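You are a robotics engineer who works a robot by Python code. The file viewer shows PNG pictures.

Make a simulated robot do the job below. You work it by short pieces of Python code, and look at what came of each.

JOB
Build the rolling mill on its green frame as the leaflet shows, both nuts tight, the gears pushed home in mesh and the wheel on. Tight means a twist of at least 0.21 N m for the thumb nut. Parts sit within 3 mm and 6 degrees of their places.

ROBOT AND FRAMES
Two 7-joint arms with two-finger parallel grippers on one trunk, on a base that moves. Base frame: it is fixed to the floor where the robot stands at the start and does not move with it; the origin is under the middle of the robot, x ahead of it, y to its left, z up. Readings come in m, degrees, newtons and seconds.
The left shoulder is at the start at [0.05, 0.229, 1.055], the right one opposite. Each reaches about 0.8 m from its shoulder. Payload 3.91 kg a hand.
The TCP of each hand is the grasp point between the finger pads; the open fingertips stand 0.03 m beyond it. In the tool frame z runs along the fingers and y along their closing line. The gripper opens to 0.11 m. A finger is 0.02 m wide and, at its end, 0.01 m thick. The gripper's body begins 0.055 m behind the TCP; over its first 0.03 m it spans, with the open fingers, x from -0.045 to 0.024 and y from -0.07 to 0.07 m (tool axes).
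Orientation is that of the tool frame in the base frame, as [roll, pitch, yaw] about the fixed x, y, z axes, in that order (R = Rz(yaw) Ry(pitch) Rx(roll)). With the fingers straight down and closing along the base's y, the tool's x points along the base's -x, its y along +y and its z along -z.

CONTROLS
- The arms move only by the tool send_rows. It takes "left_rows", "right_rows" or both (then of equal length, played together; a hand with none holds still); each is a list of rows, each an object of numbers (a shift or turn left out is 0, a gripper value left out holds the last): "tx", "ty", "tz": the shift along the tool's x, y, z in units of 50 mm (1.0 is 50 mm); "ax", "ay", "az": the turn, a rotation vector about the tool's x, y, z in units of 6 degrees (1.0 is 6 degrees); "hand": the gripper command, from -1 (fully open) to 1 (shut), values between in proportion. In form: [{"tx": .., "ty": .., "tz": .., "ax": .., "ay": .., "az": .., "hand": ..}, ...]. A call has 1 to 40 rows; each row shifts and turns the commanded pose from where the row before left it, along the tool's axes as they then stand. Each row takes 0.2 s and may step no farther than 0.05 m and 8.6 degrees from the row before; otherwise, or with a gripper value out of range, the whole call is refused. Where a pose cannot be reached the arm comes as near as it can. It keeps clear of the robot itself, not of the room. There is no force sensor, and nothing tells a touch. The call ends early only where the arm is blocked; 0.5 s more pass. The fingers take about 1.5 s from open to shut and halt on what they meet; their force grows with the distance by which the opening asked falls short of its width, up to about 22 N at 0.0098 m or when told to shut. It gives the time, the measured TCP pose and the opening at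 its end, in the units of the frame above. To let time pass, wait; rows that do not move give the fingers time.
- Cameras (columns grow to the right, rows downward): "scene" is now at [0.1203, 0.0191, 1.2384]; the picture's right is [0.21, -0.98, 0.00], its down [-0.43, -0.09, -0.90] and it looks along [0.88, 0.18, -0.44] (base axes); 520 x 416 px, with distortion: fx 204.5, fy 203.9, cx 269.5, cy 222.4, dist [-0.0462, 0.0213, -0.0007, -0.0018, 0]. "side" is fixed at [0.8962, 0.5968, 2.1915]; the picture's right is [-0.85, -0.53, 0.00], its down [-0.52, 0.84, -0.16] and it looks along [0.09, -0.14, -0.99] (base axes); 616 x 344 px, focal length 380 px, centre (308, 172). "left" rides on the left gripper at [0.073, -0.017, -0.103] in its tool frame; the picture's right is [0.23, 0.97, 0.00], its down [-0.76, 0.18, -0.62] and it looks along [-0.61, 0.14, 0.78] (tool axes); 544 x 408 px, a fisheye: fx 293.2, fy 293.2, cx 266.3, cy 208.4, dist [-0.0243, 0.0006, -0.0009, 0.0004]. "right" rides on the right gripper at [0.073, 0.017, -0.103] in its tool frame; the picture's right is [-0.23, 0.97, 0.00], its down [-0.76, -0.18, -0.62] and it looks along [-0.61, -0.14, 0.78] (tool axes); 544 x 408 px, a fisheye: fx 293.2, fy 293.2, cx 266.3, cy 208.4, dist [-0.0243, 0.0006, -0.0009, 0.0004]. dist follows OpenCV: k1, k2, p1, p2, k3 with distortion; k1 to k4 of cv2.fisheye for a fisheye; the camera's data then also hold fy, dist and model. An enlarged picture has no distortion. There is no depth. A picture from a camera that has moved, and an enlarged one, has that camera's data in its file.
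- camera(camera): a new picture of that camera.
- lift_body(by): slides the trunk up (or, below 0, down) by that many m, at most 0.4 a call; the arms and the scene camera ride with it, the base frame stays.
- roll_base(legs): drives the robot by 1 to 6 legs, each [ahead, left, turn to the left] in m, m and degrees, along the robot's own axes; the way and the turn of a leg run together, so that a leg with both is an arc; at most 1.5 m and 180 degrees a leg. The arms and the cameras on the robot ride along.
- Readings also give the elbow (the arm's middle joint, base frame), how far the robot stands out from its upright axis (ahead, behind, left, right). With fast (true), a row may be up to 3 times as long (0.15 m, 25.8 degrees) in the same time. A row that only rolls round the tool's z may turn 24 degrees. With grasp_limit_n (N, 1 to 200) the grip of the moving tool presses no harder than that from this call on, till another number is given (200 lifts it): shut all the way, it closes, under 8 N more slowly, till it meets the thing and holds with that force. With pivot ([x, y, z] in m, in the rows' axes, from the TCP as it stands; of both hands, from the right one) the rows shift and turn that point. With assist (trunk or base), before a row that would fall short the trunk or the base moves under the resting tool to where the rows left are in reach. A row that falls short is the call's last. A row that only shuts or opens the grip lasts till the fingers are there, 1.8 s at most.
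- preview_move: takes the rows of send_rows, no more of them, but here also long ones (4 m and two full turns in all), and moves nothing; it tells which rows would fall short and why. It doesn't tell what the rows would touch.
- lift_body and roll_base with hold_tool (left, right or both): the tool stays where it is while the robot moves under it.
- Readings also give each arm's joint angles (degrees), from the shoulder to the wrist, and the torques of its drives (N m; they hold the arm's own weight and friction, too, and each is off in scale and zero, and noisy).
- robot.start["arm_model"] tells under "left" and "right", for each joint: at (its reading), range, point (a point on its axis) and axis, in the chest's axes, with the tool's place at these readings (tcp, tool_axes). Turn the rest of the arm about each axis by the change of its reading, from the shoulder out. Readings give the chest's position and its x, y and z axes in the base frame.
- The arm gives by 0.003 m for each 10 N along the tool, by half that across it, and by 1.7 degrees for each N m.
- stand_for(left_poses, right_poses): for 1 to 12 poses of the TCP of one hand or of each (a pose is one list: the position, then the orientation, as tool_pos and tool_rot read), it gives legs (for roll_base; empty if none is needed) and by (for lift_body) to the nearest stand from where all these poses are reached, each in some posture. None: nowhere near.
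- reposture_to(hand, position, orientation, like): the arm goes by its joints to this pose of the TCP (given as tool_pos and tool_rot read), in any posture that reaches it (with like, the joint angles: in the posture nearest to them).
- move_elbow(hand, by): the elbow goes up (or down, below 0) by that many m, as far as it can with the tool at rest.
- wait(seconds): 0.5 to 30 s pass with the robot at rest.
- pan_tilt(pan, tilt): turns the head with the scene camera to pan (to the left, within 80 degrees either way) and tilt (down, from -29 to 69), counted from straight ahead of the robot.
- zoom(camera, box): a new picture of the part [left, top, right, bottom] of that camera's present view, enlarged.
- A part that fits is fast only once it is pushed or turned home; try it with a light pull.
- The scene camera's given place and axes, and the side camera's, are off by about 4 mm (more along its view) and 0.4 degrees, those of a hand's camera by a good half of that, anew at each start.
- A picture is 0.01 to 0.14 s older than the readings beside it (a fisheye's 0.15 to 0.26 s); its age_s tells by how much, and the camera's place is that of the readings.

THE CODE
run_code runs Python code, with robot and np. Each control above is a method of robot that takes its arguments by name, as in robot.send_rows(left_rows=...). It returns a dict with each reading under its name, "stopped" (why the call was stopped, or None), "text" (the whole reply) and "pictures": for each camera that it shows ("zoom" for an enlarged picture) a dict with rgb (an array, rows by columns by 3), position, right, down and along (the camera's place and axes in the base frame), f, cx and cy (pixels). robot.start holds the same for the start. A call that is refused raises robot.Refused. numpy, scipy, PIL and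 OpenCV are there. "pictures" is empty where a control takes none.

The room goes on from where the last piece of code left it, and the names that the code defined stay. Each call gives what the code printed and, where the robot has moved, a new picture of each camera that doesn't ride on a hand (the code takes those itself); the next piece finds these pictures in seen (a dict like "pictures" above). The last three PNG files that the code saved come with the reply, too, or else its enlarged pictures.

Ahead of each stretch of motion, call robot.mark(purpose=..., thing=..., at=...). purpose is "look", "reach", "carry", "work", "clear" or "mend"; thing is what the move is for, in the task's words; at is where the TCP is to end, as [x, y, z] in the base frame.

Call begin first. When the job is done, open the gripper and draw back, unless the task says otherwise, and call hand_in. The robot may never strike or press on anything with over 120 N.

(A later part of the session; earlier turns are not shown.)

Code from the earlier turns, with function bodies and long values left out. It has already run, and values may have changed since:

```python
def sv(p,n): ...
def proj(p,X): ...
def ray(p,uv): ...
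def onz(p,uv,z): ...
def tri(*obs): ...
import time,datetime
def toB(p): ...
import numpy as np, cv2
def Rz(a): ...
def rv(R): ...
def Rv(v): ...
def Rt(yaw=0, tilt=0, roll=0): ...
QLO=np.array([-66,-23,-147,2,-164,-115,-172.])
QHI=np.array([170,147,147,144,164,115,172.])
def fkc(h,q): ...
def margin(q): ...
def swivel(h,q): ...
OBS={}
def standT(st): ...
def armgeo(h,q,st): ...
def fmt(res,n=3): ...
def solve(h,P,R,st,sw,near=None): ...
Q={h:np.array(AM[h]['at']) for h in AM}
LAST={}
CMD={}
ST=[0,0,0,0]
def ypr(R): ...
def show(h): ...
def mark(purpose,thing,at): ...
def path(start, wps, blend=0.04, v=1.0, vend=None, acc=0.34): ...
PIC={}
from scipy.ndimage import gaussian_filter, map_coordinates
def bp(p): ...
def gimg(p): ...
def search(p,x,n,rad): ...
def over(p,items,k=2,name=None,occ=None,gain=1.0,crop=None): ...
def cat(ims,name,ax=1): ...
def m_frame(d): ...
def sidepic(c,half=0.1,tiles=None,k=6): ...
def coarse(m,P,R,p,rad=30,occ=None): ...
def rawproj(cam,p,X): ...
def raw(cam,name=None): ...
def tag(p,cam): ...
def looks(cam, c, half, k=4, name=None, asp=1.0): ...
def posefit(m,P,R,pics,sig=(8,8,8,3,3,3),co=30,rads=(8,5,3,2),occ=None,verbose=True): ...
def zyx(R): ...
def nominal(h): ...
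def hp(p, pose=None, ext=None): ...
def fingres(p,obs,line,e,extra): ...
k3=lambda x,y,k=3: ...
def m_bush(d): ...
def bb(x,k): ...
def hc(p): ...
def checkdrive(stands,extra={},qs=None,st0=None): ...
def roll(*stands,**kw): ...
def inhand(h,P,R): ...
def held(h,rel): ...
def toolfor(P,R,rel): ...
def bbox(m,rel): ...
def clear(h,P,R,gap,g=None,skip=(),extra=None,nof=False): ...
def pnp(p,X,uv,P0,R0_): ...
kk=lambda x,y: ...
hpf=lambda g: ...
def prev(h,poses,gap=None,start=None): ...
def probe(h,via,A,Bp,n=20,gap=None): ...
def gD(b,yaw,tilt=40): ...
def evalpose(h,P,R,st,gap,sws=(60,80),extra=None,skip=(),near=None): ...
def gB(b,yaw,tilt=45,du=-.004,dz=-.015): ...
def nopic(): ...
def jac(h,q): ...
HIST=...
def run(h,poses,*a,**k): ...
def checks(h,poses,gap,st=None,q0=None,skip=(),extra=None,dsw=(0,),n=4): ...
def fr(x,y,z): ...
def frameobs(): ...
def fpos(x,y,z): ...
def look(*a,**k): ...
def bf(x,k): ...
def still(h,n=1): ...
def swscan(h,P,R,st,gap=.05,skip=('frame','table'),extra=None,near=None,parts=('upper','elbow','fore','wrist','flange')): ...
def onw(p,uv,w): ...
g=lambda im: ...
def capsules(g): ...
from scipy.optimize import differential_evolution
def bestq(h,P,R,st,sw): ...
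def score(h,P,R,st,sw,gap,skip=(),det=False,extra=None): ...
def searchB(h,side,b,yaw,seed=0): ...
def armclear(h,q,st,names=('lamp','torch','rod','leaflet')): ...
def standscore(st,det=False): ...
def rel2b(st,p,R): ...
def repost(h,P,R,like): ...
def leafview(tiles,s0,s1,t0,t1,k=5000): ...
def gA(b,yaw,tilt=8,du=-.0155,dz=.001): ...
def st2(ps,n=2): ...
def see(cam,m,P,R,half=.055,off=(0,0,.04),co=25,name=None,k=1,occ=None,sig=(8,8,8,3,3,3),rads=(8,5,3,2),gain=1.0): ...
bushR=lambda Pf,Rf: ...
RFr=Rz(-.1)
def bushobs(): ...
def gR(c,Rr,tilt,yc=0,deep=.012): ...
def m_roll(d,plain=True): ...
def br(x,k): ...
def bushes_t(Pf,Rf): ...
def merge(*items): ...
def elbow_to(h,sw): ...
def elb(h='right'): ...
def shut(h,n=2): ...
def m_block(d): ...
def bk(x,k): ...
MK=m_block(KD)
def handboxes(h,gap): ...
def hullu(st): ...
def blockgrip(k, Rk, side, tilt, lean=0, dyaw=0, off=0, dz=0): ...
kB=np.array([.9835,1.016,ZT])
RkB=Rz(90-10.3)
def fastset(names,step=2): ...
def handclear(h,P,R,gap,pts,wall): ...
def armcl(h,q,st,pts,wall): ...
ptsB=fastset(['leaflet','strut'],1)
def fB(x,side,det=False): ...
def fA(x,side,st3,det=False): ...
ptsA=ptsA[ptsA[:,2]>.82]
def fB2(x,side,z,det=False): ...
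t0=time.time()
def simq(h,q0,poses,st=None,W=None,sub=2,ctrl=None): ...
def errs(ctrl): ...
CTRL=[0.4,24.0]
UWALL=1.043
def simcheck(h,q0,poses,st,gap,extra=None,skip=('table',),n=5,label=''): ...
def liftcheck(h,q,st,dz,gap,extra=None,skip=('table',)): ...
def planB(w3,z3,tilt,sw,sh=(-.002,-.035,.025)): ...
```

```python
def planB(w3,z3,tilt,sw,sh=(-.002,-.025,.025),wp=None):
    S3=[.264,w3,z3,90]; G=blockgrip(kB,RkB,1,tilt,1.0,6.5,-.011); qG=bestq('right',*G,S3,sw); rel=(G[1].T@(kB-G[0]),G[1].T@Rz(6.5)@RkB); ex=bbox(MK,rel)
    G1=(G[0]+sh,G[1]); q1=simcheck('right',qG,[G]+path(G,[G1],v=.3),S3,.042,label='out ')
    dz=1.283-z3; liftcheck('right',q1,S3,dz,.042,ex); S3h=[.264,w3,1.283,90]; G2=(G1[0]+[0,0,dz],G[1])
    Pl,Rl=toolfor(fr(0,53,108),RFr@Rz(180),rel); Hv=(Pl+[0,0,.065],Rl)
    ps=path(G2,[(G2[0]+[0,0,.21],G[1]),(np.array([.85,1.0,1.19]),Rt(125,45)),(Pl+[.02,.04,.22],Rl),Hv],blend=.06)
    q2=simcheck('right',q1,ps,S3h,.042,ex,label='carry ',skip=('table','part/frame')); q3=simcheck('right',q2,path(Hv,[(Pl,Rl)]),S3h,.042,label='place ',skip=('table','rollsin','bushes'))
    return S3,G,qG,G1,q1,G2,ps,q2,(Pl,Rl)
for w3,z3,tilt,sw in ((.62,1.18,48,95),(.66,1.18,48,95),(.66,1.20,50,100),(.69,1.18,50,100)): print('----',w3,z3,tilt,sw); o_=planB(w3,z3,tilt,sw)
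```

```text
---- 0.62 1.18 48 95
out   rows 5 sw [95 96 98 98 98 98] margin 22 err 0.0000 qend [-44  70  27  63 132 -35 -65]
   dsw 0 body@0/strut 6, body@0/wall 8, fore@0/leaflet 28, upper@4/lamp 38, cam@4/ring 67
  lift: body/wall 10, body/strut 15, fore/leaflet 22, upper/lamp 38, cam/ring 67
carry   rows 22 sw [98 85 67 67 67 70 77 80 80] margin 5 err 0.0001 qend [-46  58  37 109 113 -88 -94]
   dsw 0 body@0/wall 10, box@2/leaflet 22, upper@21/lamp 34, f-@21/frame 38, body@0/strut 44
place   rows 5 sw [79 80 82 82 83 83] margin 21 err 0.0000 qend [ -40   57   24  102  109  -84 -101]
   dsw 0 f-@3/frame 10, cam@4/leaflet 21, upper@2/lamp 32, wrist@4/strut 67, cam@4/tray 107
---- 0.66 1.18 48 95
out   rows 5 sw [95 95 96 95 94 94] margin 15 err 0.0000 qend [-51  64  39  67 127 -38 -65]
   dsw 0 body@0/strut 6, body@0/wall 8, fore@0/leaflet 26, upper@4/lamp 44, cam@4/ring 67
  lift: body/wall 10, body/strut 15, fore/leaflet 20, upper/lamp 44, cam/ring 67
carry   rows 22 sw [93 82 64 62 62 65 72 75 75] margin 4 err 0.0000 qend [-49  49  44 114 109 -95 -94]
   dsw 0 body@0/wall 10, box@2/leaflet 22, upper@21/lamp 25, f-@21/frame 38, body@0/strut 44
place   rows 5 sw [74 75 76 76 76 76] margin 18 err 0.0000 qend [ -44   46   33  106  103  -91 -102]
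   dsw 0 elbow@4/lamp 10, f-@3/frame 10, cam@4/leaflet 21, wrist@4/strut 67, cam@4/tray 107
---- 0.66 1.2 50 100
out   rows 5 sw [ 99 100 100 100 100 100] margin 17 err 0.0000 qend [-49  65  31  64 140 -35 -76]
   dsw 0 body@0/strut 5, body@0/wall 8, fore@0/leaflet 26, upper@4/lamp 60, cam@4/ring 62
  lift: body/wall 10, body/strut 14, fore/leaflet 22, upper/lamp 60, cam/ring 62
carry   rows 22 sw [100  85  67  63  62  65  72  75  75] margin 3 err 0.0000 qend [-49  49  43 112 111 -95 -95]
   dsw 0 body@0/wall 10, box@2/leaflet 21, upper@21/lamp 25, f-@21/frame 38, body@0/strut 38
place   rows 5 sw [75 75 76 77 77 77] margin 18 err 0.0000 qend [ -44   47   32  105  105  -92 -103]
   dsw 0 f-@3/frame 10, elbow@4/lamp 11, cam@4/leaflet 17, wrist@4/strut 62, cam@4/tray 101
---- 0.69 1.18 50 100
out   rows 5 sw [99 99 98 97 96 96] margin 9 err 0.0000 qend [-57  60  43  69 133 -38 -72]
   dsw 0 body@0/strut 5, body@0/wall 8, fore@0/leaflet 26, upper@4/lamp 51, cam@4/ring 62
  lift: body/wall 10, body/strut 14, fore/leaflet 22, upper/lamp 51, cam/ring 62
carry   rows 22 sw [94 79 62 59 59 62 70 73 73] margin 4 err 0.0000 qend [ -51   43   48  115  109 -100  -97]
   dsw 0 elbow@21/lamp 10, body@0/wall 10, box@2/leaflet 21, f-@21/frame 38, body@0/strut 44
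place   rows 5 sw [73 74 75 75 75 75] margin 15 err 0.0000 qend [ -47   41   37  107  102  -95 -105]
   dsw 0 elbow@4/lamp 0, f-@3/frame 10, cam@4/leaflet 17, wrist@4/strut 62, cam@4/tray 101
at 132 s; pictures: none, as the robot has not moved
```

```python
def planA(w3,z3,tilt,sw,off=-.011,sh=(-.001,-.02,.04),hd=90):
    S3=[.264,w3,z3,hd]; G=blockgrip(kB,RkB,1,tilt,0.5,6.5,off); qG=solve('right',*G,S3,sw,np.array([100,110,-100,75,110,-55,-40])); rel=(G[1].T@(kB-G[0]),G[1].T@Rz(6.5)@RkB); ex=bbox(MK,rel)
    print('qG',np.round(qG)); G1=(G[0]+sh,G[1]); q1=simcheck('right',qG,[G]+path(G,[G1],v=.3),S3,.042,label='out ',n=7)
    dz=1.283-z3; liftcheck('right',q1,S3,dz,.042,ex); S3h=[.264,w3,1.283,hd]; G2=(G1[0]+[0,0,dz],G[1])
    Pl,Rl=toolfor(fr(0,53,108),RFr@Rz(180),rel); Hv=(Pl+[0,0,.065],Rl)
    ps=path(G2,[(np.array([.85,.98,1.17]),Rt(125,42)),(Pl+[.02,.03,.2],Rl),Hv],blend=.06)
    q2=simcheck('right',q1,ps,S3h,.042,ex,label='carry ',skip=('table','part/frame')); q3=simcheck('right',q2,path(Hv,[(Pl,Rl)]),S3h,.042,label='place ',skip=('table','rollsin','bushes'))
    return S3,G,qG,G1,q1,G2,ps,q2,(Pl,Rl)
for a in ((.693,1.0,43,90),(.68,1.02,42,95),(.70,1.03,42,100),(.67,1.0,40,80)): print('----',a); o_=planA(*a)
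```

```text
---- (0.693, 1.0, 43, 90)
qG [ 96. 115. -98.  79. 115. -53. -42.]
out   rows 6 sw [90 89 88 87 86 85 85] margin 29 err 0.0000 qend [ 95 118 -90  81 113 -59 -40]
   dsw 0 body@0/strut 7, body@0/wall 8, upper@5/lamp 15, fore@5/leaflet 29, upper@0/frame 30, upper@0/rollsin 43, upper@0/bushes 45
  lift: body/wall 9, fore/leaflet 13, upper/lamp 15, body/strut 18, upper/frame 35
carry   rows 18 sw [ 85  83  81  82  84  97 101] margin 22 err 0.0000 qend [  97  124 -122  121  117  -75 -103]
   dsw 0 body@0/wall 13, f-@17/frame 37, part@17/rollsin 53, part@17/bushes 57, cam@17/leaflet 64
place   rows 5 sw [101 103 107 110 111 111] margin 11 err 0.0000 qend [  98  117 -136  113  118  -64 -111]
   dsw 0 f-@3/frame 10, cam@4/leaflet 31, wrist@4/strut 85, elbow@0/lamp 92, cam@4/tray 119
---- (0.68, 1.02, 42, 95)
qG [  93.  112. -100.   77.  118.  -49.  -43.]
out   rows 6 sw [95 94 93 92 91 90 90] margin 31 err 0.0000 qend [ 92 116 -92  80 115 -55 -40]
   dsw 0 body@0/strut 8, body@0/wall 8, upper@5/lamp 20, fore@5/leaflet 26, upper@0/frame 45, upper@0/rollsin 66
  lift: body/wall 9, fore/leaflet 12, body/strut 18, upper/lamp 20, sh/frame 51
carry   rows 18 sw [ 90  86  83  84  86  99 103] margin 23 err 0.0000 qend [  93  120 -120  120  119  -72 -102]
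   dsw 0 body@0/wall 13, f-@17/frame 37, part@17/rollsin 53, f+@2/leaflet 56, part@17/bushes 57
place   rows 5 sw [104 106 110 113 115 115] margin 14 err 0.0000 qend [  94  112 -133  113  120  -60 -111]
   dsw 0 f-@3/frame 10, cam@4/leaflet 34, cam@1/strut 86, upper@0/lamp 102, cam@4/tray 122
---- (0.7, 1.03, 42, 100)
qG [  88.  114. -100.   79.  124.  -46.  -47.]
out   rows 6 sw [100  99  98  97  96  96  96] margin 28 err 0.0000 qend [ 85 119 -92  81 122 -52 -45]
   dsw 0 body@0/strut 8, body@0/wall 8, fore@4/leaflet 22, upper@5/lamp 35, upper@0/frame 45
  lift: body/wall 9, fore/leaflet 10, body/strut 18, upper/lamp 34, upper/frame 55
carry   rows 18 sw [ 96  91  87  88  90 103 106] margin 21 err 0.0000 qend [  89  123 -118  122  119  -71 -105]
   dsw 0 body@0/wall 13, f-@17/frame 37, f+@2/leaflet 49, part@17/rollsin 53, part@17/bushes 57
place   rows 5 sw [107 109 112 115 117 117] margin 15 err 0.0000 qend [  90  115 -132  115  120  -60 -113]
   dsw 0 f-@3/frame 10, cam@4/leaflet 34, cam@1/strut 86, elbow@0/lamp 110, cam@4/tray 122
---- (0.67, 1.0, 40, 80)
qG [ 113.  111. -105.   76.  103.  -61.  -36.]
out   rows 6 sw [80 79 78 76 74 74 74] margin 34 err 0.0000 qend [112 113 -96  79 100 -68 -34]
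   dsw 0 body@0/wall 8, body@0/strut 9, upper@5/lamp 14, fore@5/leaflet 27, upper@0/frame 35, upper@0/rollsin 37, elbow@5/stone2 37
  lift: body/wall 9, fore/leaflet 10, upper/lamp 14, body/strut 19, elbow/stone2 37
carry   rows 18 sw [73 72 71 73 76 88 92] margin 18 err 0.0000 qend [ 109  123 -126  121  111  -79  -96]
   dsw 0 body@0/wall 13, f-@17/frame 37, part@17/rollsin 53, part@17/bushes 57, upper@16/lamp 67
place   rows 5 sw [ 93  95  98 101 103 103] margin 7 err 0.0000 qend [ 109  117 -140  114  111  -67 -103]
   dsw 0 f-@3/frame 10, cam@4/leaflet 38, upper@0/lamp 69, cam@2/strut 87
at 132 s; pictures: none, as the robot has not moved
```

```python
nearA=np.array([100,110,-100,75,110,-55,-40])
def fC(x,det=False):
    w3,z3,hd,tilt,sw,off,shw,shz=x; S3=[0,w3,z3,hd]; S3[0]=.466-hullu(S3)
    G=blockgrip(kB,RkB,1,tilt,0.5,6.5,off); q=solve('right',*G,S3,sw,nearA); q1=solve('right',G[0]+[0,shw,shz],G[1],S3,sw-4,nearA)
    if q is None or q1 is None: return 1
    hcx=handclear('right',*G,.042,ptsB,1.043); m=min(margin(q),margin(q1))
    ac=[armcl('right',q,S3,ptsA,1.043)]+[armcl('right',q1,[S3[0],w3,z3+d,hd],ptsA,1.043) for d in (0,.03,.06,.09,.12)]
    if det: print(np.round(S3,3),np.round(q),hcx,np.round(ac,3))
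    return -min(min(ac)+.012,(hcx-.0072)*8+.035,(m-22)/200+.035)
r=differential_evolution(fC,[(.64,.78),(.98,1.12),(82,98),(36,56),(85,130),(-.013,0),(-.06,0),(.004,.08)],popsize=7,maxiter=50,seed=2,tol=0,polish=False)
print(np.round(r.x,3),r.fun); fC(r.x,True); x=r.x
o_=planA(x[0],x[1],x[3],x[4],x[5],(0,x[6],x[7]),x[2])
```

```text
[  0.689   1.1    90.074  48.947 104.953  -0.005  -0.039   0.079] -0.029373076561024107
[ 0.266  0.689  1.1   90.074] [ 103.  112. -124.   73.  140.  -34.  -66.] 0.00657285097433786 [0.017 0.018 0.018 0.021 0.021 0.021]
qG [ 103.  112. -124.   73.  140.  -35.  -67.]
out   rows 9 sw [105 104 104 103 102 101 100  99  99  99] margin 23 err 0.0000 qend [  91  120 -102   81  132  -43  -57]
   dsw 0 body@0/strut 7, body@0/wall 8, upper@8/lamp 26, fore@0/leaflet 29
  lift: body/wall 8, box/leaflet 23, upper/lamp 26, body/strut 34
carry   rows 18 sw [ 99  94  90  90  92 106 110] margin 25 err 0.0000 qend [  88  119 -120  117  128  -70 -111]
   dsw 0 body@0/wall 11, f+@2/leaflet 28, f-@17/frame 34, part@17/rollsin 53, part@17/bushes 57
place   rows 5 sw [110 113 117 120 122 122] margin 13 err 0.0000 qend [  88  109 -134  109  133  -60 -121]
   dsw 0 f-@3/frame 11, cam@4/leaflet 24, wrist@4/strut 73, cam@4/tray 104, upper@0/lamp 118
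at 132 s; pictures: none, as the robot has not moved
```

```python
S3=[.264,.689,1.10,90]; S3h=[.264,.689,1.283,90]
def simhold(h,q0,pose,s0,s1,n=20,gap=.05,extra=None):
    q=np.array(q0); worst=[]; s0=np.array(s0,float); s1=np.array(s1,float); sws=[]; mm=999
    for t in np.linspace(0,1,n)[1:]:
        s=list(s0+(s1-s0)*t); q=simq(h,q,[pose],s)[-1]; sws.append(swivel(h,q)); mm=min(mm,margin(q)); worst+=clear(h,*pose,gap,armgeo(h,q,s),('table',),extra)[:25]
    worst.sort(); print('  hold sw',np.round(sws[::4]+sws[-1:]),'margin %.0f'%mm,np.round(q),fmt(worst,4)); return q
G=blockgrip(kB,RkB,1,48,0.5,6.5,-.006); G1=(G[0]+[0,-.039,.079],G[1]); G2=(G1[0]+[0,0,.183],G[1]); print(G[0],G2[0],ypr(G[1]))
P,R=CMD['right']
for Hh in [(np.array([.80,.83,1.14]),Rt(88,30)),(np.array([.84,.82,1.14]),Rt(86,42))]:
    ps=path(CMD['right'],[(P+[0,-.015,.11],R,.7),Hh],blend=.06); q1=simcheck('right',Q['right'],ps,ST,.052,label='up ')
    q2=simhold('right',q1,Hh,ST,S3h)
    ps2=path(Hh,[(G2[0]+[-.01,-.04,.06],G[1]),G2],blend=.05); q3=simcheck('right',q2,ps2,S3h,.045,label='gate ')
    liftcheck('right',q3,S3h,-.183,.045)
    q4=simcheck('right',q3,path(G1,[G],v=.3),S3,.045,label='in ',n=6)
```

```text
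[0.9816 0.9953 0.8301] [0.9816 0.9563 1.0921] [85.64 48.    0.75]
up   rows 11 sw [115 115 115 115 114 112 110 107 105 104 104 104] margin 20 err 0.0000 qend [ 102   24 -104   83  114  -55  -26]
   dsw 0 f-@0/rollsin 6, body@0/frame 10, f-u@0/bushes 19, fore@0/lamp 39, f-@10/leaflet 78
  hold sw [104. 102.  92.  75.  64.  61.] margin 1 [117. 146. -86. 126.  93. -90. -19.] upper/lamp -17, f-/leaflet 79, elbow/torch 122, f-/strut 135
gate   rows 9 sw [40 42 42 42 41 42 43 45 46 46] margin 2 err 0.0166 qend [ 148  130 -108   81   84  -76  -44]
   dsw 0 elbow@0/lamp -15, body@8/wall 8, cam@8/leaflet 45, f+@8/strut 98, elbow@0/torch 147
  lift: body/wall 8, fore/leaflet 21, upper/lamp 25, body/strut 34, upper/frame 39
in   rows 8 sw [47 48 49 51 52 54 55 56 56] margin 17 err 0.0000 qend [ 150  128 -125   73   88  -62  -50]
   dsw 0 body@7/strut 7, body@0/wall 8, upper@0/lamp 25, wrist@0/leaflet 28, upper@7/frame 31, elbow@6/pot 46
up   rows 11 sw [115 115 115 115 113 111 107 104 100  98  97  97] margin 20 err 0.0000 qend [ 95  29 -99  78 119 -49 -37]
   dsw 0 f-@0/rollsin 6, body@0/frame 11, f-u@0/bushes 19, fore@0/lamp 39, f-@10/leaflet 54
  hold sw [  98.   98.   91.   81.   75. -159.] margin 0 [-28. 147. -77. 101.  73.  37.  88.] upper/lamp 31, f-/leaflet 55, flange/wall 83, elbow/torch 136
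gate   rows 8 sw [44 51 49 49 50 52 54 55 55] margin 2 err 0.1160 qend [ 139  128 -109   81   90  -71  -44]
   dsw 0 elbow@0/lamp -20, body@7/wall 8, cam@7/leaflet 45, f+@7/strut 98, elbow@0/torch 141
  lift: body/wall 8, upper/lamp 15, box/leaflet 23, body/strut 34, elbow/stone2 50
in   rows 8 sw [55 56 57 58 59 59 60 61 61] margin 19 err 0.0000 qend [ 146  127 -126   73   92  -59  -50]
   dsw 0 body@7/strut 7, body@0/wall 8, upper@0/lamp 16, wrist@0/leaflet 28, upper@7/frame 37, elbow@2/stone2 49
at 132 s; pictures: none, as the robot has not moved
```

```python
for Hh in [(np.array([.85,.96,1.17]),Rt(86,44)),(np.array([.85,.99,1.16]),Rt(80,48)),(np.array([.87,.96,1.16]),Rt(70,48))]:
    ps=path(CMD['right'],[(P+[0,-.015,.12],R,.7),(np.array([.72,.86,1.14]),Rt(86,30)),Hh],blend=.07); q1=simcheck('right',Q['right'],ps,ST,.052,label='up ')
    q2=simhold('right',q1,Hh,ST,S3h)
    ps2=path(Hh,[(G2[0]+[-.005,-.015,.06],G[1]),G2],blend=.04); q3=simcheck('right',q2,ps2,S3h,.045,label='gate ')
    liftcheck('right',q3,S3h,-.183,.045)
    q4=simcheck('right',q3,path(G1,[G],v=.3),S3,.045,label='in ',n=6)
```

```text
up   rows 13 sw [115 115 114 110 104  97  93  93] margin 20 err 0.0000 qend [ 93   3 -92  51 118 -53 -36]
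   dsw 0 f-@0/rollsin 6, body@0/frame 11, f-u@0/bushes 19, fore@0/lamp 39, f-@11/leaflet 81
  hold sw [95. 98. 96. 87. 75. 70.] margin 15 [112. 132. -92. 115.  93. -66. -14.] upper/lamp 50, f-/leaflet 81, f-/strut 133, body/wall 140
gate   rows 7 sw [70 69 68 68 69 71 71 71] margin 16 err 0.0000 qend [ 122  125 -108   81  104  -60  -45]
   dsw 0 body@6/wall 8, cam@6/leaflet 45, upper@0/lamp 50, f+@6/strut 98
  lift: body/wall 8, upper/lamp 16, box/leaflet 23, body/strut 34
in   rows 8 sw [72 73 74 75 76 76 77 77 77] margin 20 err 0.0000 qend [ 132  121 -127   73  107  -49  -52]
   dsw 0 body@7/strut 7, body@0/wall 8, upper@0/lamp 21, wrist@0/leaflet 28, upper@7/frame 60
up   rows 14 sw [115 115 114 110 106 100  95  94] margin 20 err 0.0000 qend [ 92   0 -93  51 114 -44 -28]
   dsw 0 f-@0/rollsin 6, body@0/frame 10, f-u@0/bushes 19, fore@0/lamp 39, f-@12/leaflet 72
  hold sw [ 96. 102. 101.  91.  76.  71.] margin 17 [115. 130. -98. 117.  83. -59.  -3.] upper/lamp 55, f-/leaflet 72, f-/strut 124, body/wall 143
gate   rows 7 sw [71 70 68 67 68 70 71 71] margin 17 err 0.0000 qend [ 123  125 -108   81  103  -60  -45]
   dsw 0 body@6/wall 8, cam@6/leaflet 45, upper@1/lamp 54, f+@6/strut 98
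  lift: body/wall 8, upper/lamp 16, box/leaflet 23, body/strut 34, elbow/stone2 78
in   rows 8 sw [71 72 73 74 75 75 76 76 76] margin 20 err 0.0000 qend [ 133  121 -127   73  106  -50  -51]
   dsw 0 body@7/strut 7, body@0/wall 8, upper@0/lamp 20, wrist@0/leaflet 28, upper@7/frame 59, elbow@0/stone2 77
up   rows 14 sw [115 115 114 111 107 104 100 100] margin 20 err 0.0000 qend [ 95   6 -99  59 107 -38 -12]
   dsw 0 f-@0/rollsin 6, body@0/frame 10, f-u@0/bushes 19, fore@0/lamp 39, f-@11/leaflet 69
  hold sw [102. 108. 104.  88.  70.  65.] margin 12 [120. 135. -98. 120.  75. -64.   4.] upper/lamp 30, f-/leaflet 71, f+/strut 125, f-/wall 130
gate   rows 7 sw [65 64 63 62 64 66 66 66] margin 12 err 0.0000 qend [ 128  126 -108   81   99  -63  -45]
   dsw 0 body@6/wall 8, upper@0/lamp 31, cam@6/leaflet 45, f+@6/strut 98
  lift: body/wall 8, upper/lamp 15, box/leaflet 23, body/strut 34, elbow/stone2 67
in   rows 8 sw [67 68 68 69 70 71 72 72 72] margin 20 err 0.0000 qend [ 137  123 -127   73  101  -52  -50]
   dsw 0 body@7/strut 7, body@0/wall 8, upper@0/lamp 16, wrist@0/leaflet 28, upper@7/frame 53, elbow@5/stone2 63
at 132 s; pictures: none, as the robot has not moved
```

```python
Hh=(np.array([.85,.96,1.17]),Rt(86,44)); P,R=CMD['right']
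ps=path(CMD['right'],[(P+[0,-.015,.12],R,.7),(np.array([.72,.86,1.14]),Rt(86,30)),Hh],blend=.07)
mark('reach','bearing block',G[0]); n=len(ps); run('right',st2(ps),gaps=[None]*5+[.044]*(n-3))
PIC['Hh']=look('right',(1.0,1.2,.95),.3,'a.png'); PIC['wall0']=look('right',(1.043,1.08,1.0),.09)
p=look('side',fr(0,0,80),.075); over(p,[],3,'b.png'); PIC['side_rolls']=p
look('scene',fr(0,0,80),.09,'c.png');
```

```text
t 135.5 stand [ 0.2701  0.7398  1.2842 10.4   ]
right P [0.8512 0.9594 1.1727] yaw,tilt,roll [86.1 44.3 -0.1] gap 0.0436 q [ 92.7   2.8 -90.6  49.8 116.9 -53.5 -36.6] sw 92 | meas-cmd mm [ 1.2 -0.6  2.7] deg [ 0.29 -0.09  0.03]
   torq [19.1, -0.42, 6.83, -0.7, 0.51, 0.5, 0.01]
at 136 s; pictures: scene, side, a.png, b.png, c.png
```

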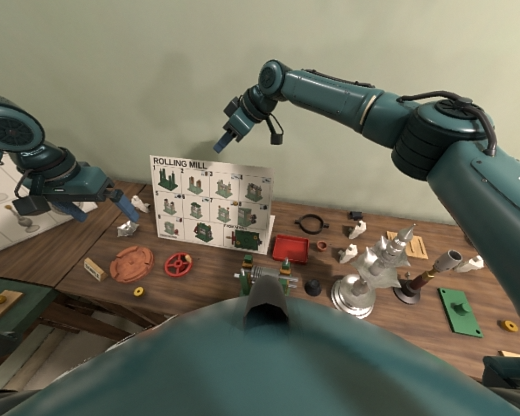

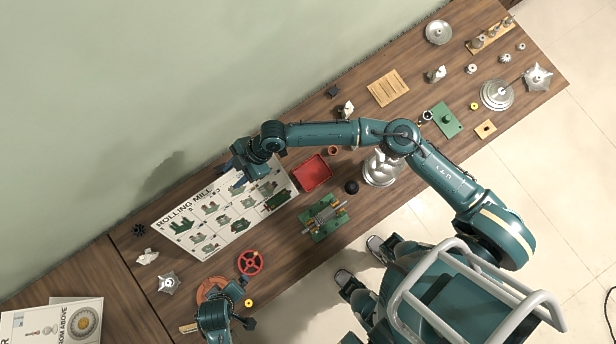

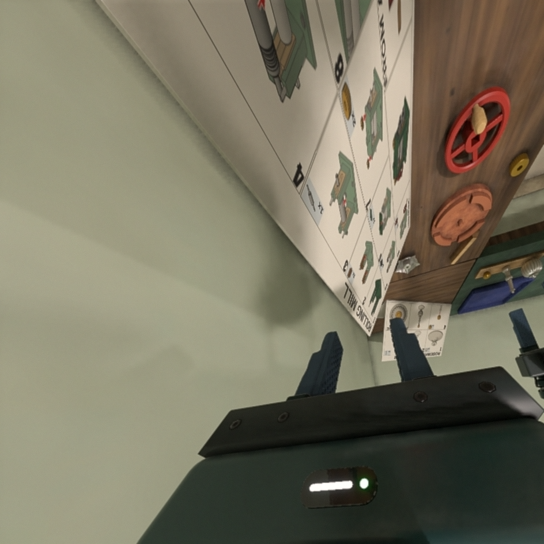

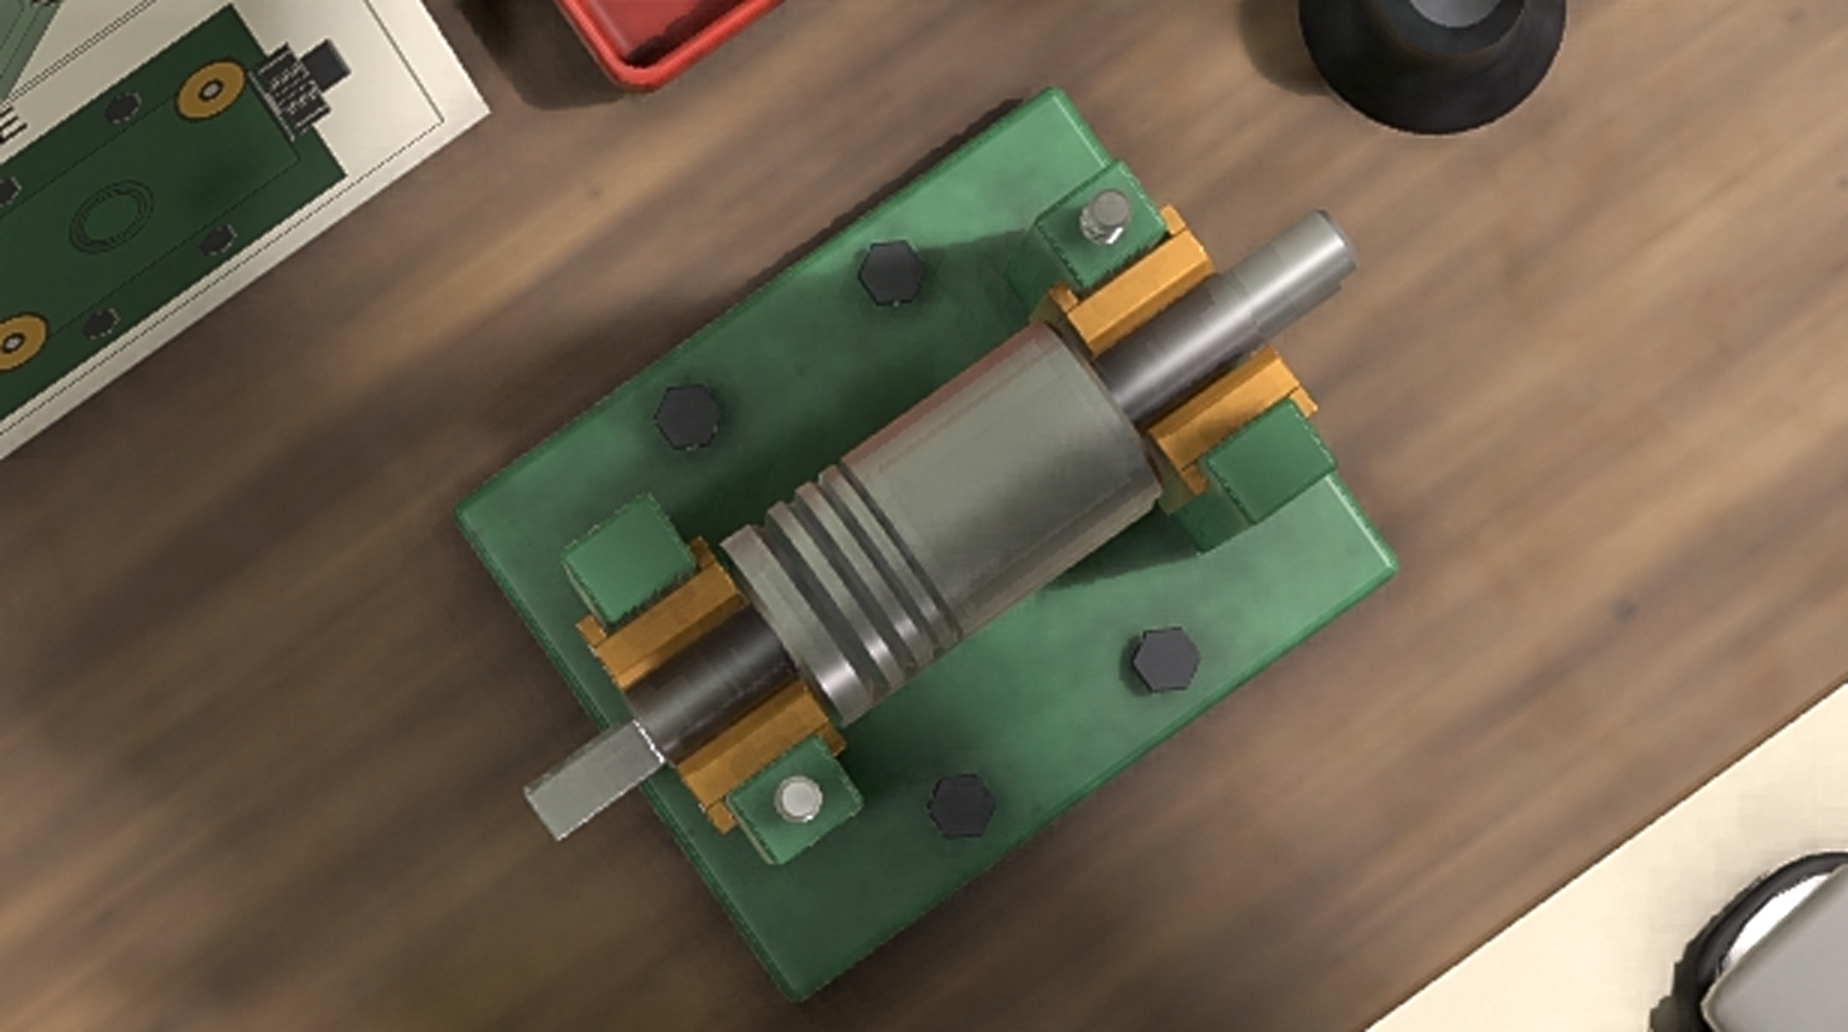

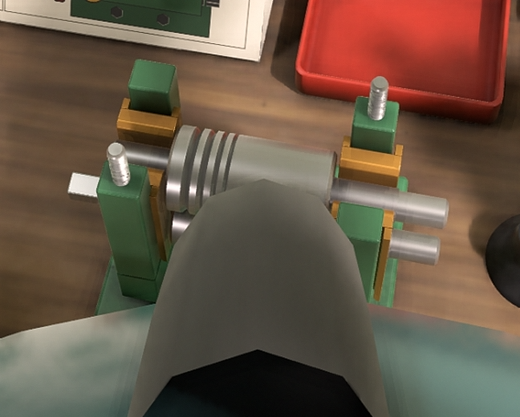

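```python
PIC['wallS']=look('scene',(1.043,1.0,1.12),.2)
qa=simhold('right',Q['right'],Hh,ST,[.20,.715,1.283,55]); qb=simhold('right',qa,Hh,[.20,.715,1.283,55],S3h)
print([round(hullu(list(a+(b-a)*t)),3) for a,b in((np.array(ST),np.array([.2,.715,1.283,55])),(np.array([.2,.715,1.283,55]),np.array([.262,.689,1.283,90]))) for t in np.linspace(0,1,6)])
roll((.20,.715,55),(.262,.689,90),hold_tool='right'); show('right'); show('left'); print(LAST['stands out']); elb(); nopic()
```

```text
hold sw [92. 94. 94. 94. 93. 91.] margin 29 [100.  72. -98.  87. 108. -49. -22.] elbow/lamp 77, f-/leaflet 81, f-/strut 133, body/wall 140
  hold sw [91. 88. 84. 81. 78. 77.] margin 16 [103. 131. -90. 115.  96. -60. -14.] upper/lamp 63, f-/leaflet 81, f-/strut 133, body/wall 140
[np.float64(0.456), np.float64(0.466), np.float64(0.471), np.float64(0.47), np.float64(0.464), np.float64(0.451), np.float64(0.451), np.float64(0.46), np.float64(0.466), np.float64(0.468), np.float64(0.467), np.float64(0.462)]
t 147.1 stand [ 0.2622  0.6898  1.2849 88.9   ]
right P [0.8517 0.9624 1.1711] yaw,tilt,roll [86.  44.3 -0. ] gap 0.0436 q [106.9 129.5 -91.6 114.6  94.9 -61.7 -13.9] sw 75 | meas-cmd mm [0. 0. 0.] deg [0. 0. 0.]
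   torq [-2.57, -4.07, 8.07, 0.45, 0.22, 0.67, 0.02]
left P [-0.0888  1.0999  1.1197] yaw,tilt,roll [88.2  5.1 -0.1] gap 0.1099 q [  45.1   69.2  -32.2  115.4   79.6 -105.1   35.8] sw 70 | meas-cmd mm [0. 0. 0.] deg [0. 0. 0.]
   torq [9.52, 5.74, 5.73, 0.63, -0.09, 0.02, 0.05]
[0.441, 0.295, 0.586, 0.639]
  arm upper/lamp 60, wrist/wall 144, flange/leaflet 171
at 147 s; pictures: scene, side, z.png
```

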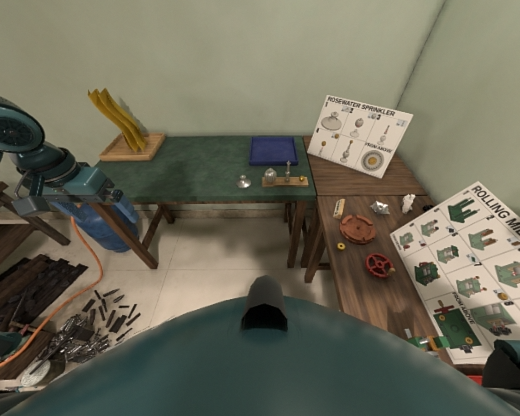

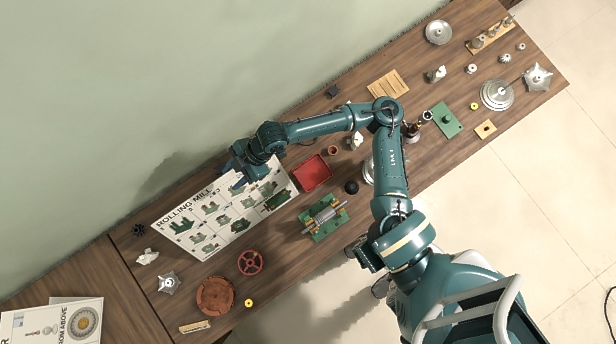

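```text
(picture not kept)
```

```python
PIC['wall0']=look('right',(1.043,1.03,1.05),.10)
look('side',(.5,.78,1.28),.13,'c.png')
Gi=(G2[0]+[-.024,-.012,.045],G[1]); ps=path(CMD['right'],[Gi],v=.6); q3=simcheck('right',Q['right'],ps,ST,.044,label='gate ')
run('right',st2(ps)); elb()
PIC['wall1']=look('right',(1.043,1.03,1.05),.12); raw('right','a.png'); PIC['slot1']=look('right',(.98,1.0,.82),.11,'b.png')
```

```text
gate   rows 6 sw [75 74 74 74 73 73 73] margin 18 err 0.0000 qend [114 126 -99  89 105 -61 -39]
   dsw 0 body@5/wall 32, f+@4/leaflet 55, upper@1/lamp 60, f+@3/strut 113
t 149.4 stand [ 0.2618  0.6899  1.2851 88.9   ]
right P [0.9567 0.9434 1.1379] yaw,tilt,roll [85.9 47.9  0.5] gap 0.0436 q [113.6 125.5 -99.   89.1 104.8 -60.9 -39. ] sw 73 | meas-cmd mm [-0.9 -0.9  0.8] deg [-0.11 -0.16  0.07]
   torq [-1.37, -5.99, 8.37, 0.98, 0.7, 0.55, -0.03]
  arm wrist/wall 41, upper/lamp 68, flange/leaflet 133
at 149 s; pictures: scene, side, c.png, a.png, b.png
```

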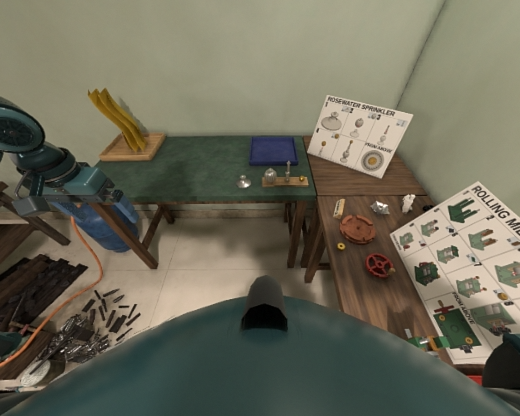

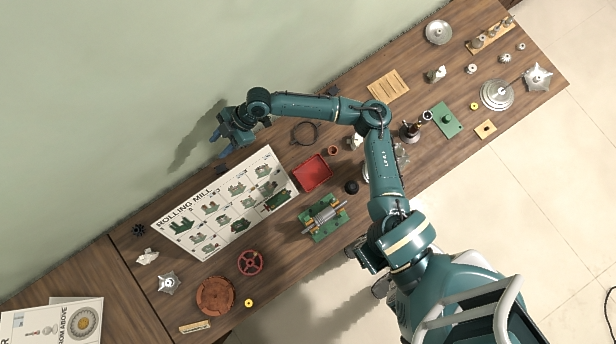

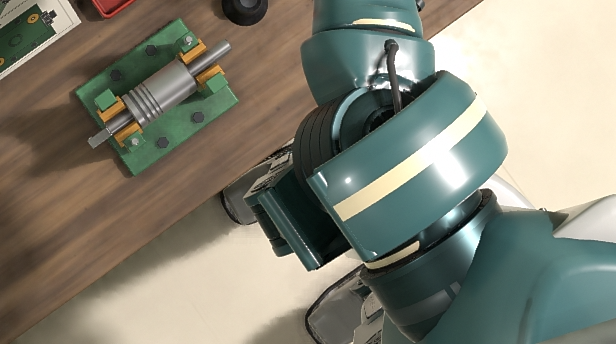

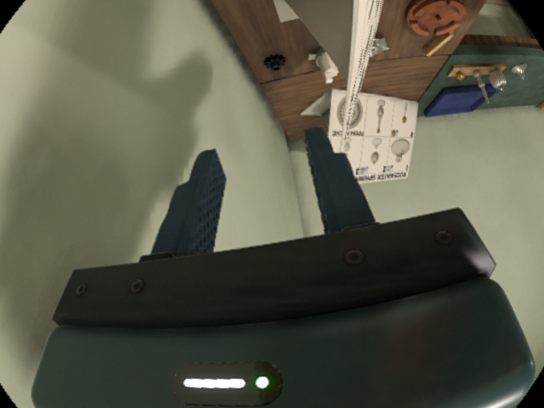

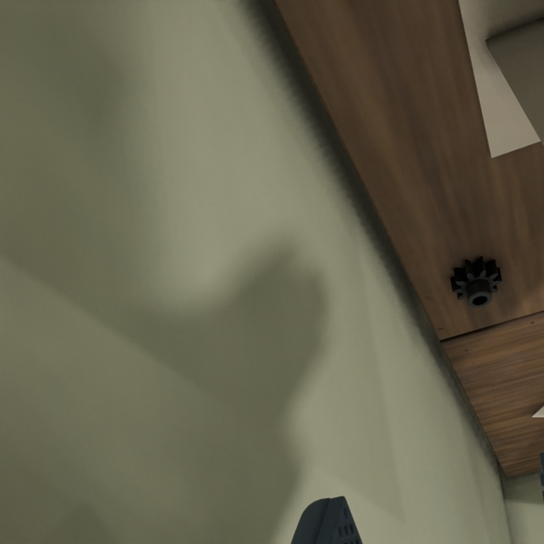

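```python
import inspect, types
g=globals()
for n in ['wall0','wall1','slot1','wallS']:
    p=PIC[n]; print(n,p['rgb'].shape,toB(p['position']).round(4),toB(p['along']).round(3),p.get('f'),p.get('model'))
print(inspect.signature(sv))
from PIL import Image
Image.fromarray(PIC['wall1']['rgb']).save('a.png');Image.fromarray(PIC['slot1']['rgb']).save('b.png');Image.fromarray(PIC['wall0']['rgb']).save('c.png')
import dis
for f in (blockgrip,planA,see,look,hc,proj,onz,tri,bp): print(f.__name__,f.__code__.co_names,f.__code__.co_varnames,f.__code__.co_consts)
```

```text
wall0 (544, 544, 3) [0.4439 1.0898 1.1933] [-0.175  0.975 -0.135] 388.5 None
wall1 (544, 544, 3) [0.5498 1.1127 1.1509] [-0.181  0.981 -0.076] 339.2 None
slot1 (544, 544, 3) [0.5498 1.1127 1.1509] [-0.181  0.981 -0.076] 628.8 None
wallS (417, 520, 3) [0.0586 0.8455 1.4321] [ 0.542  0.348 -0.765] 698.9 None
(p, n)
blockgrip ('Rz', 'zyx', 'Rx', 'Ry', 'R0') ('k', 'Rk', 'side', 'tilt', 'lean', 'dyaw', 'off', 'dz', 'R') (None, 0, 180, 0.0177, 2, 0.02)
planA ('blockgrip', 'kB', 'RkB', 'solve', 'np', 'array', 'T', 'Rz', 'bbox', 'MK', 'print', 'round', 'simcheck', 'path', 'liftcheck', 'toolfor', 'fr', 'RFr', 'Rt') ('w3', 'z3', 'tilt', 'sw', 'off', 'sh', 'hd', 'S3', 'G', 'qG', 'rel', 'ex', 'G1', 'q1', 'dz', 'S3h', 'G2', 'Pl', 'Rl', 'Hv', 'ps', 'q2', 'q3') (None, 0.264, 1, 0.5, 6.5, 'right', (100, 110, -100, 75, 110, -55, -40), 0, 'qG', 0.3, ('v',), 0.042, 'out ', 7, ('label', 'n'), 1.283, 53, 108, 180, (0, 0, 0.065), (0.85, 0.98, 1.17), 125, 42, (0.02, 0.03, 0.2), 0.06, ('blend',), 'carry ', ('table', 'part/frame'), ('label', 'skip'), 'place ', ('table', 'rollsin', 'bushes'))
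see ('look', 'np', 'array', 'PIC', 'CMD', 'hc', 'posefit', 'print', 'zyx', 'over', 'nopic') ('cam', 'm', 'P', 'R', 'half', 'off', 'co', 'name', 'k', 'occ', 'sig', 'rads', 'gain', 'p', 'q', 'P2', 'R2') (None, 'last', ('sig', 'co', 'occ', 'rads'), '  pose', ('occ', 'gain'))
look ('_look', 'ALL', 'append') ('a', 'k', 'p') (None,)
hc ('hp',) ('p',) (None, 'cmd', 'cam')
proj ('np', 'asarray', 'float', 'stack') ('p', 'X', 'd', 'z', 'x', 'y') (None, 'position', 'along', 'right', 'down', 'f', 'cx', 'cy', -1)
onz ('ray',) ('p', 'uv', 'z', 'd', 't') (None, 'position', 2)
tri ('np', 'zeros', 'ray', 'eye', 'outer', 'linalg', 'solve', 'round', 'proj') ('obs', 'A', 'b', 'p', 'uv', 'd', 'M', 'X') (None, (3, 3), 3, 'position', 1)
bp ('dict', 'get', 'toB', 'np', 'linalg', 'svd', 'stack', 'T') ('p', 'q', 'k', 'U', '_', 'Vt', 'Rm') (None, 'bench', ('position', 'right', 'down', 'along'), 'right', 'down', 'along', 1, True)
at 149 s; pictures: a.png, b.png, c.png
```

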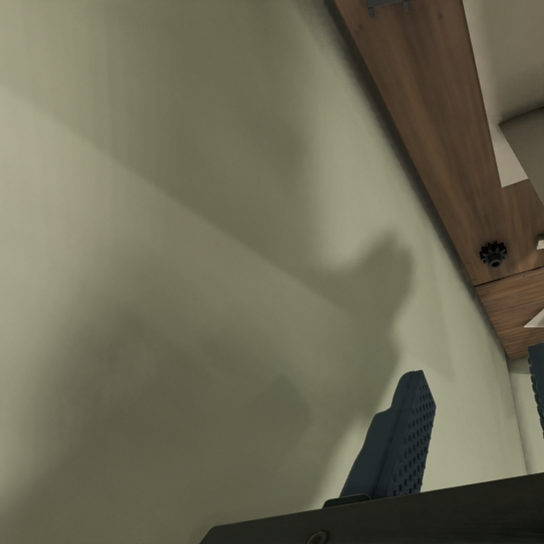

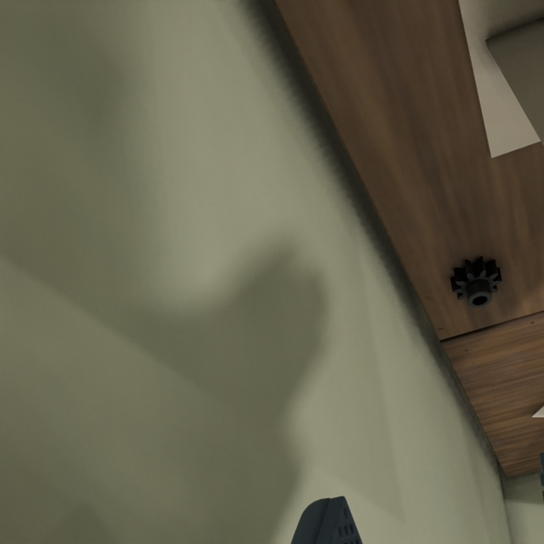

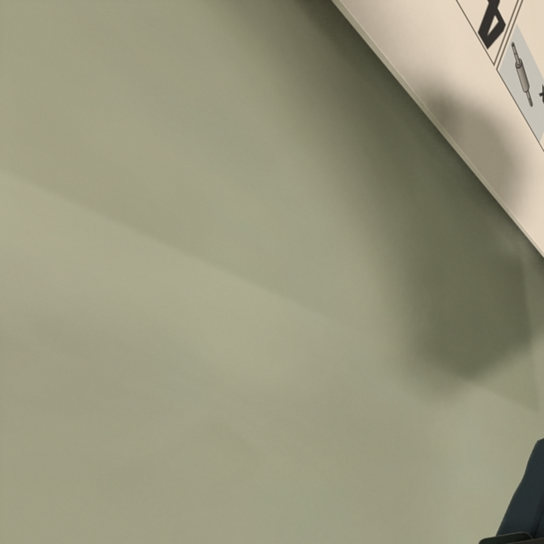

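```python
import cv2
for n in ['wall0','wall1','slot1']:
    p=PIC[n]; print(n,p.get('bench'),p.get('cam'),np.round(p['position'],4),np.round(p['along'],3))
def edgeline(p,a,b,rad=8):
    g=gaussian_filter(p['rgb'].astype(float).mean(2),1.0)
    a=np.array(a,float);b=np.array(b,float);t=(b-a)/np.linalg.norm(b-a);n=np.array([-t[1],t[0]])
    out=[]
    for s in np.linspace(0,1,25):
        c=a+(b-a)*s; o=np.arange(-rad,rad+.01,.25)
        prof=np.mean([map_coordinates(g,[(c[1]+t[1]*k+n[1]*o),(c[0]+t[0]*k+n[0]*o)],order=1,mode='nearest') for k in range(-4,5)],0)
        d=np.abs(np.gradient(gaussian_filter(prof,3))); out.append(c+n*o[d.argmax()])
    out=np.array(out); vx,vy,x0,y0=cv2.fitLine(out.astype(np.float32),cv2.DIST_HUBER,0,.01,.01).ravel()
    c=np.array([x0,y0]);d=np.array([vx,vy]); res=(out-c)@np.array([-vy,vx])
    return c+d*((a-c)@d),c+d*((b-c)@d),np.median(np.abs(res))
p0=hc(PIC['wall0']); p1=hc(PIC['wall1'])
l0=edgeline(p0,(10,175),(330,315)); l1=edgeline(p1,(10,95),(345,308)); print(l0,l1)
def plane(p,l):
    n=np.cross(ray(p,l[0]),ray(p,l[1])); n/=np.linalg.norm(n); return n,n@p['position']
n0,d0=plane(p0,l0)
for uv in l1[:2]:
    d=ray(p1,uv); t=(d0-n0@p1['position'])/(n0@d); print(p1['position']+t*d)
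print(np.degrees(np.arccos(abs(n0@plane(p1,l1)[0]))))
# table back edge & corner
for uv in [(335,0),(400,140),(473,286),(508,358)]: print(uv,onz(p1,uv,0.799).round(4))
for uv in [(510,372),(526,470)]:
    d=ray(p1,uv); print(d,d[0]/d[1])
```

```text
wall0 True right [0.8242 0.8399 1.1933] [ 0.208  0.969 -0.135]
wall1 True right [0.931  0.8208 1.1509] [ 0.205  0.976 -0.076]
slot1 True right [0.931  0.8208 1.1509] [ 0.205  0.976 -0.076]
(array([ 10.6339, 173.6031]), array([328.6738, 317.9226]), np.float64(0.43553130152320496)) (array([12.0493, 91.9013]), array([343.1178, 310.8461]), np.float64(0.3223253394765535))
[1.0369 0.8752 1.0506]
[1.0369 0.9985 1.0511]
10.185386780860728
(335, 0) [1.0265 1.0351 0.799 ]
(400, 140) [1.0303 1.1485 0.799 ]
(473, 286) [1.0314 1.4748 0.799 ]
(508, 358) [1.0366 2.0086 0.799 ]
[ 0.0867  0.9649 -0.2478] 0.08990357660204425
[0.0969 0.9946 0.0379] 0.097465503472384
at 149 s; pictures: none, as the robot has not moved
```

```python
r=robot.camera(camera='right'); pr=r['pictures']['right']
Image.fromarray(pr['rgb']).resize((1088,816),Image.LANCZOS).save('a.png')
ps=hc(PIC['slot1'])
for uv in [(492,157),(541,142),(459,0)]: print(uv,onz(ps,uv,0.799).round(4))
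for uv in [(486,40),(544,18),(544,145)]:
    d=ray(ps,uv); print(uv,d.round(3),[ (ps['position']+d*(z-ps['position'][2])/d[2]).round(3) for z in (1.06,1.0,0.9)])
print(OBS.keys())
print(handboxes('right',0.044))
for k in OBS:
    if 'leaf' in k or 'strut' in k: print(k,OBS[k].min(0),OBS[k].max(0),len(OBS[k]))
```

```text
(492, 157) [0.9362 1.2564 0.799 ]
(541, 142) [0.9011 1.2583 0.799 ]
(459, 0) [0.9364 1.1452 0.799 ]
(486, 40) [-0.013  0.7   -0.715] [array([0.931, 0.917, 1.06 ]), array([0.93 , 0.975, 1.   ]), array([0.928, 1.073, 0.9  ])]
(544, 18) [-0.081  0.698 -0.712] [array([0.922, 0.917, 1.06 ]), array([0.915, 0.976, 1.   ]), array([0.904, 1.074, 0.9  ])]
(544, 145) [-0.059  0.775 -0.629] [array([0.924, 0.94 , 1.06 ]), array([0.918, 1.014, 1.   ]), array([0.909, 1.137, 0.9  ])]
dict_keys(['lamp', 'torch', 'torchknob', 'rod', 'bell', 'tray', 'pot', 'ring', 'stone1', 'stone2', 'stone3', 'stone4', 'dish', 'pegblock', 'spool', 'terra', 'sample', 'star', 'leaflet', 'frame', 'strut', 'bushes', 'board', 'rollsin'])
{'body': ([-0.024, -0.055, -0.078], [0.024, 0.055, -0.055]), 'mot': ([-0.045, -0.025, -0.1], [-0.02, 0.025, -0.055]), 'box': ([-0.025, -0.055, -0.106], [0.025, 0.055, -0.078]), 'cam': ([0.06, 0.0014999999999999979, -0.132], [0.1, 0.035500000000000004, -0.093]), 'brk': ([0.03, -0.002, -0.14], [0.08, 0.026000000000000002, -0.105]), 'f+': ([-0.01, 0.022, 0], [0.01, 0.0325, 0.03]), 'f+u': ([-0.013, 0.022, -0.055], [0.013, 0.038, 0]), 'f-': ([-0.01, -0.0325, 0], [0.01, -0.022, 0.03]), 'f-u': ([-0.013, -0.038, -0.055], [0.013, -0.022, 0])}
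leaflet [0.746 0.836 0.799] [0.898 1.262 1.061] 2700
strut [0.869 0.924 0.799] [0.932 1.175 1.009] 1152
at 149 s; pictures: a.png
```

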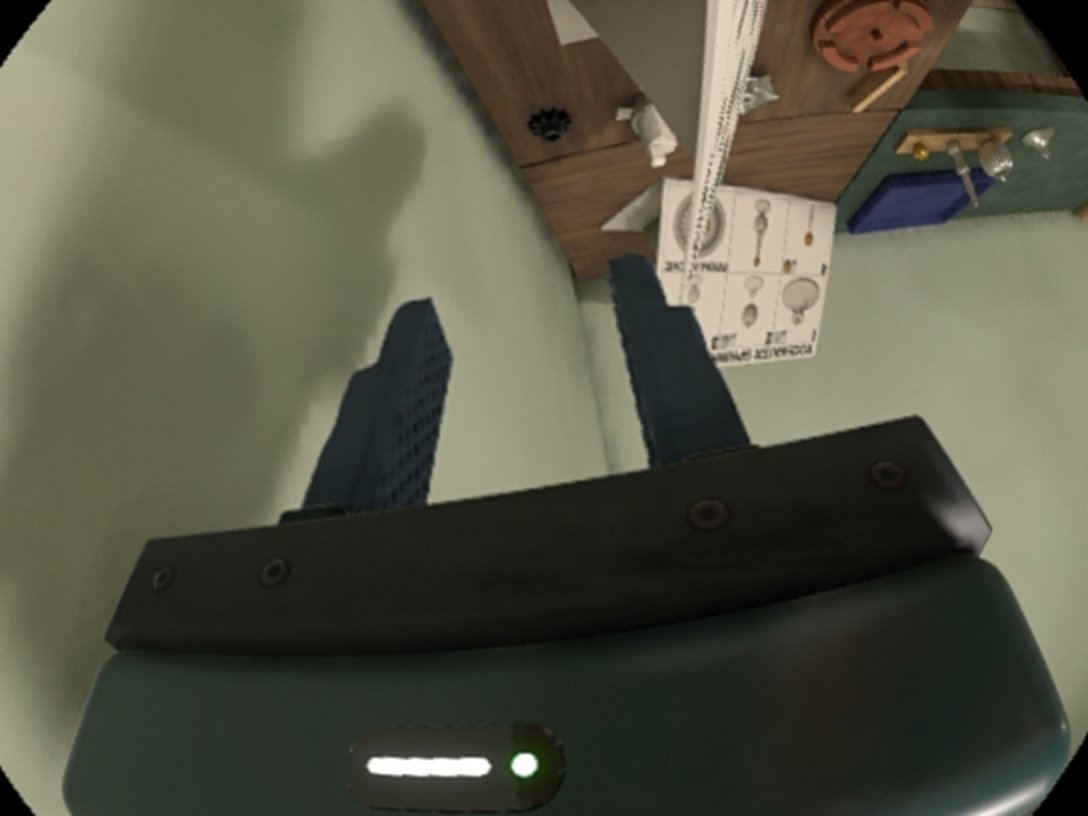

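```python
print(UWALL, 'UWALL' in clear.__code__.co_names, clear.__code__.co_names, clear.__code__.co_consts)
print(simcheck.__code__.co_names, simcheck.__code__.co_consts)
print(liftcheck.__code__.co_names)
print(vars(MK).keys())
for k,v in vars(MK).items():
    try: print(k,len(v),v[:3] if len(v)>0 else None)
    except: print(k,v)
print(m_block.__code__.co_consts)
cat([Image.fromarray(PIC['blkA1']['rgb']),Image.fromarray(PIC['blkA2']['rgb'])],'a.png')
```

```text
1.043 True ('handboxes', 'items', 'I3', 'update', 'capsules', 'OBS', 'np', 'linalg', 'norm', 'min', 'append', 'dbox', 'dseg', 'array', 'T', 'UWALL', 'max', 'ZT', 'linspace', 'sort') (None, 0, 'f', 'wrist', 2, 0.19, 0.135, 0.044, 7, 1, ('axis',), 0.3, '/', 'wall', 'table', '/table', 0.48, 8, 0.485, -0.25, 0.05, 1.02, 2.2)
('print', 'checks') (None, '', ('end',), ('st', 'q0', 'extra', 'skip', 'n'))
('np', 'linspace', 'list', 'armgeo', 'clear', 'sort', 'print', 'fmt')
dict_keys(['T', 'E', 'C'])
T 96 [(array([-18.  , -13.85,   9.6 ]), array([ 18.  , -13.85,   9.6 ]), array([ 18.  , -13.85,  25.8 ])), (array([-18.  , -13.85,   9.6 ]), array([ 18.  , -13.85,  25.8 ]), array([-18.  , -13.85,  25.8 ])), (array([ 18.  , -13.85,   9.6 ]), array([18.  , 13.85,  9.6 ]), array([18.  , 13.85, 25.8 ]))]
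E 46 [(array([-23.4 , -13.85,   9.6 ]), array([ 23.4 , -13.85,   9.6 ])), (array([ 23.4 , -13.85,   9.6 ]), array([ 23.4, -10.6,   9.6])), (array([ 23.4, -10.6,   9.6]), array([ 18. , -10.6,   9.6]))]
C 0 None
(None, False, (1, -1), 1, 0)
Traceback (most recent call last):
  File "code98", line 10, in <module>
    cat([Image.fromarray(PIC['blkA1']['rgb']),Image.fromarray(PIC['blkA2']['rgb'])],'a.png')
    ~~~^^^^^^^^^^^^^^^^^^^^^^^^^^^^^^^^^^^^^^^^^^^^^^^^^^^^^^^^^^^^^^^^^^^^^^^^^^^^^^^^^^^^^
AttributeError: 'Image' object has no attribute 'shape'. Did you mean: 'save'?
at 149 s; pictures: none, as the robot has not moved
```

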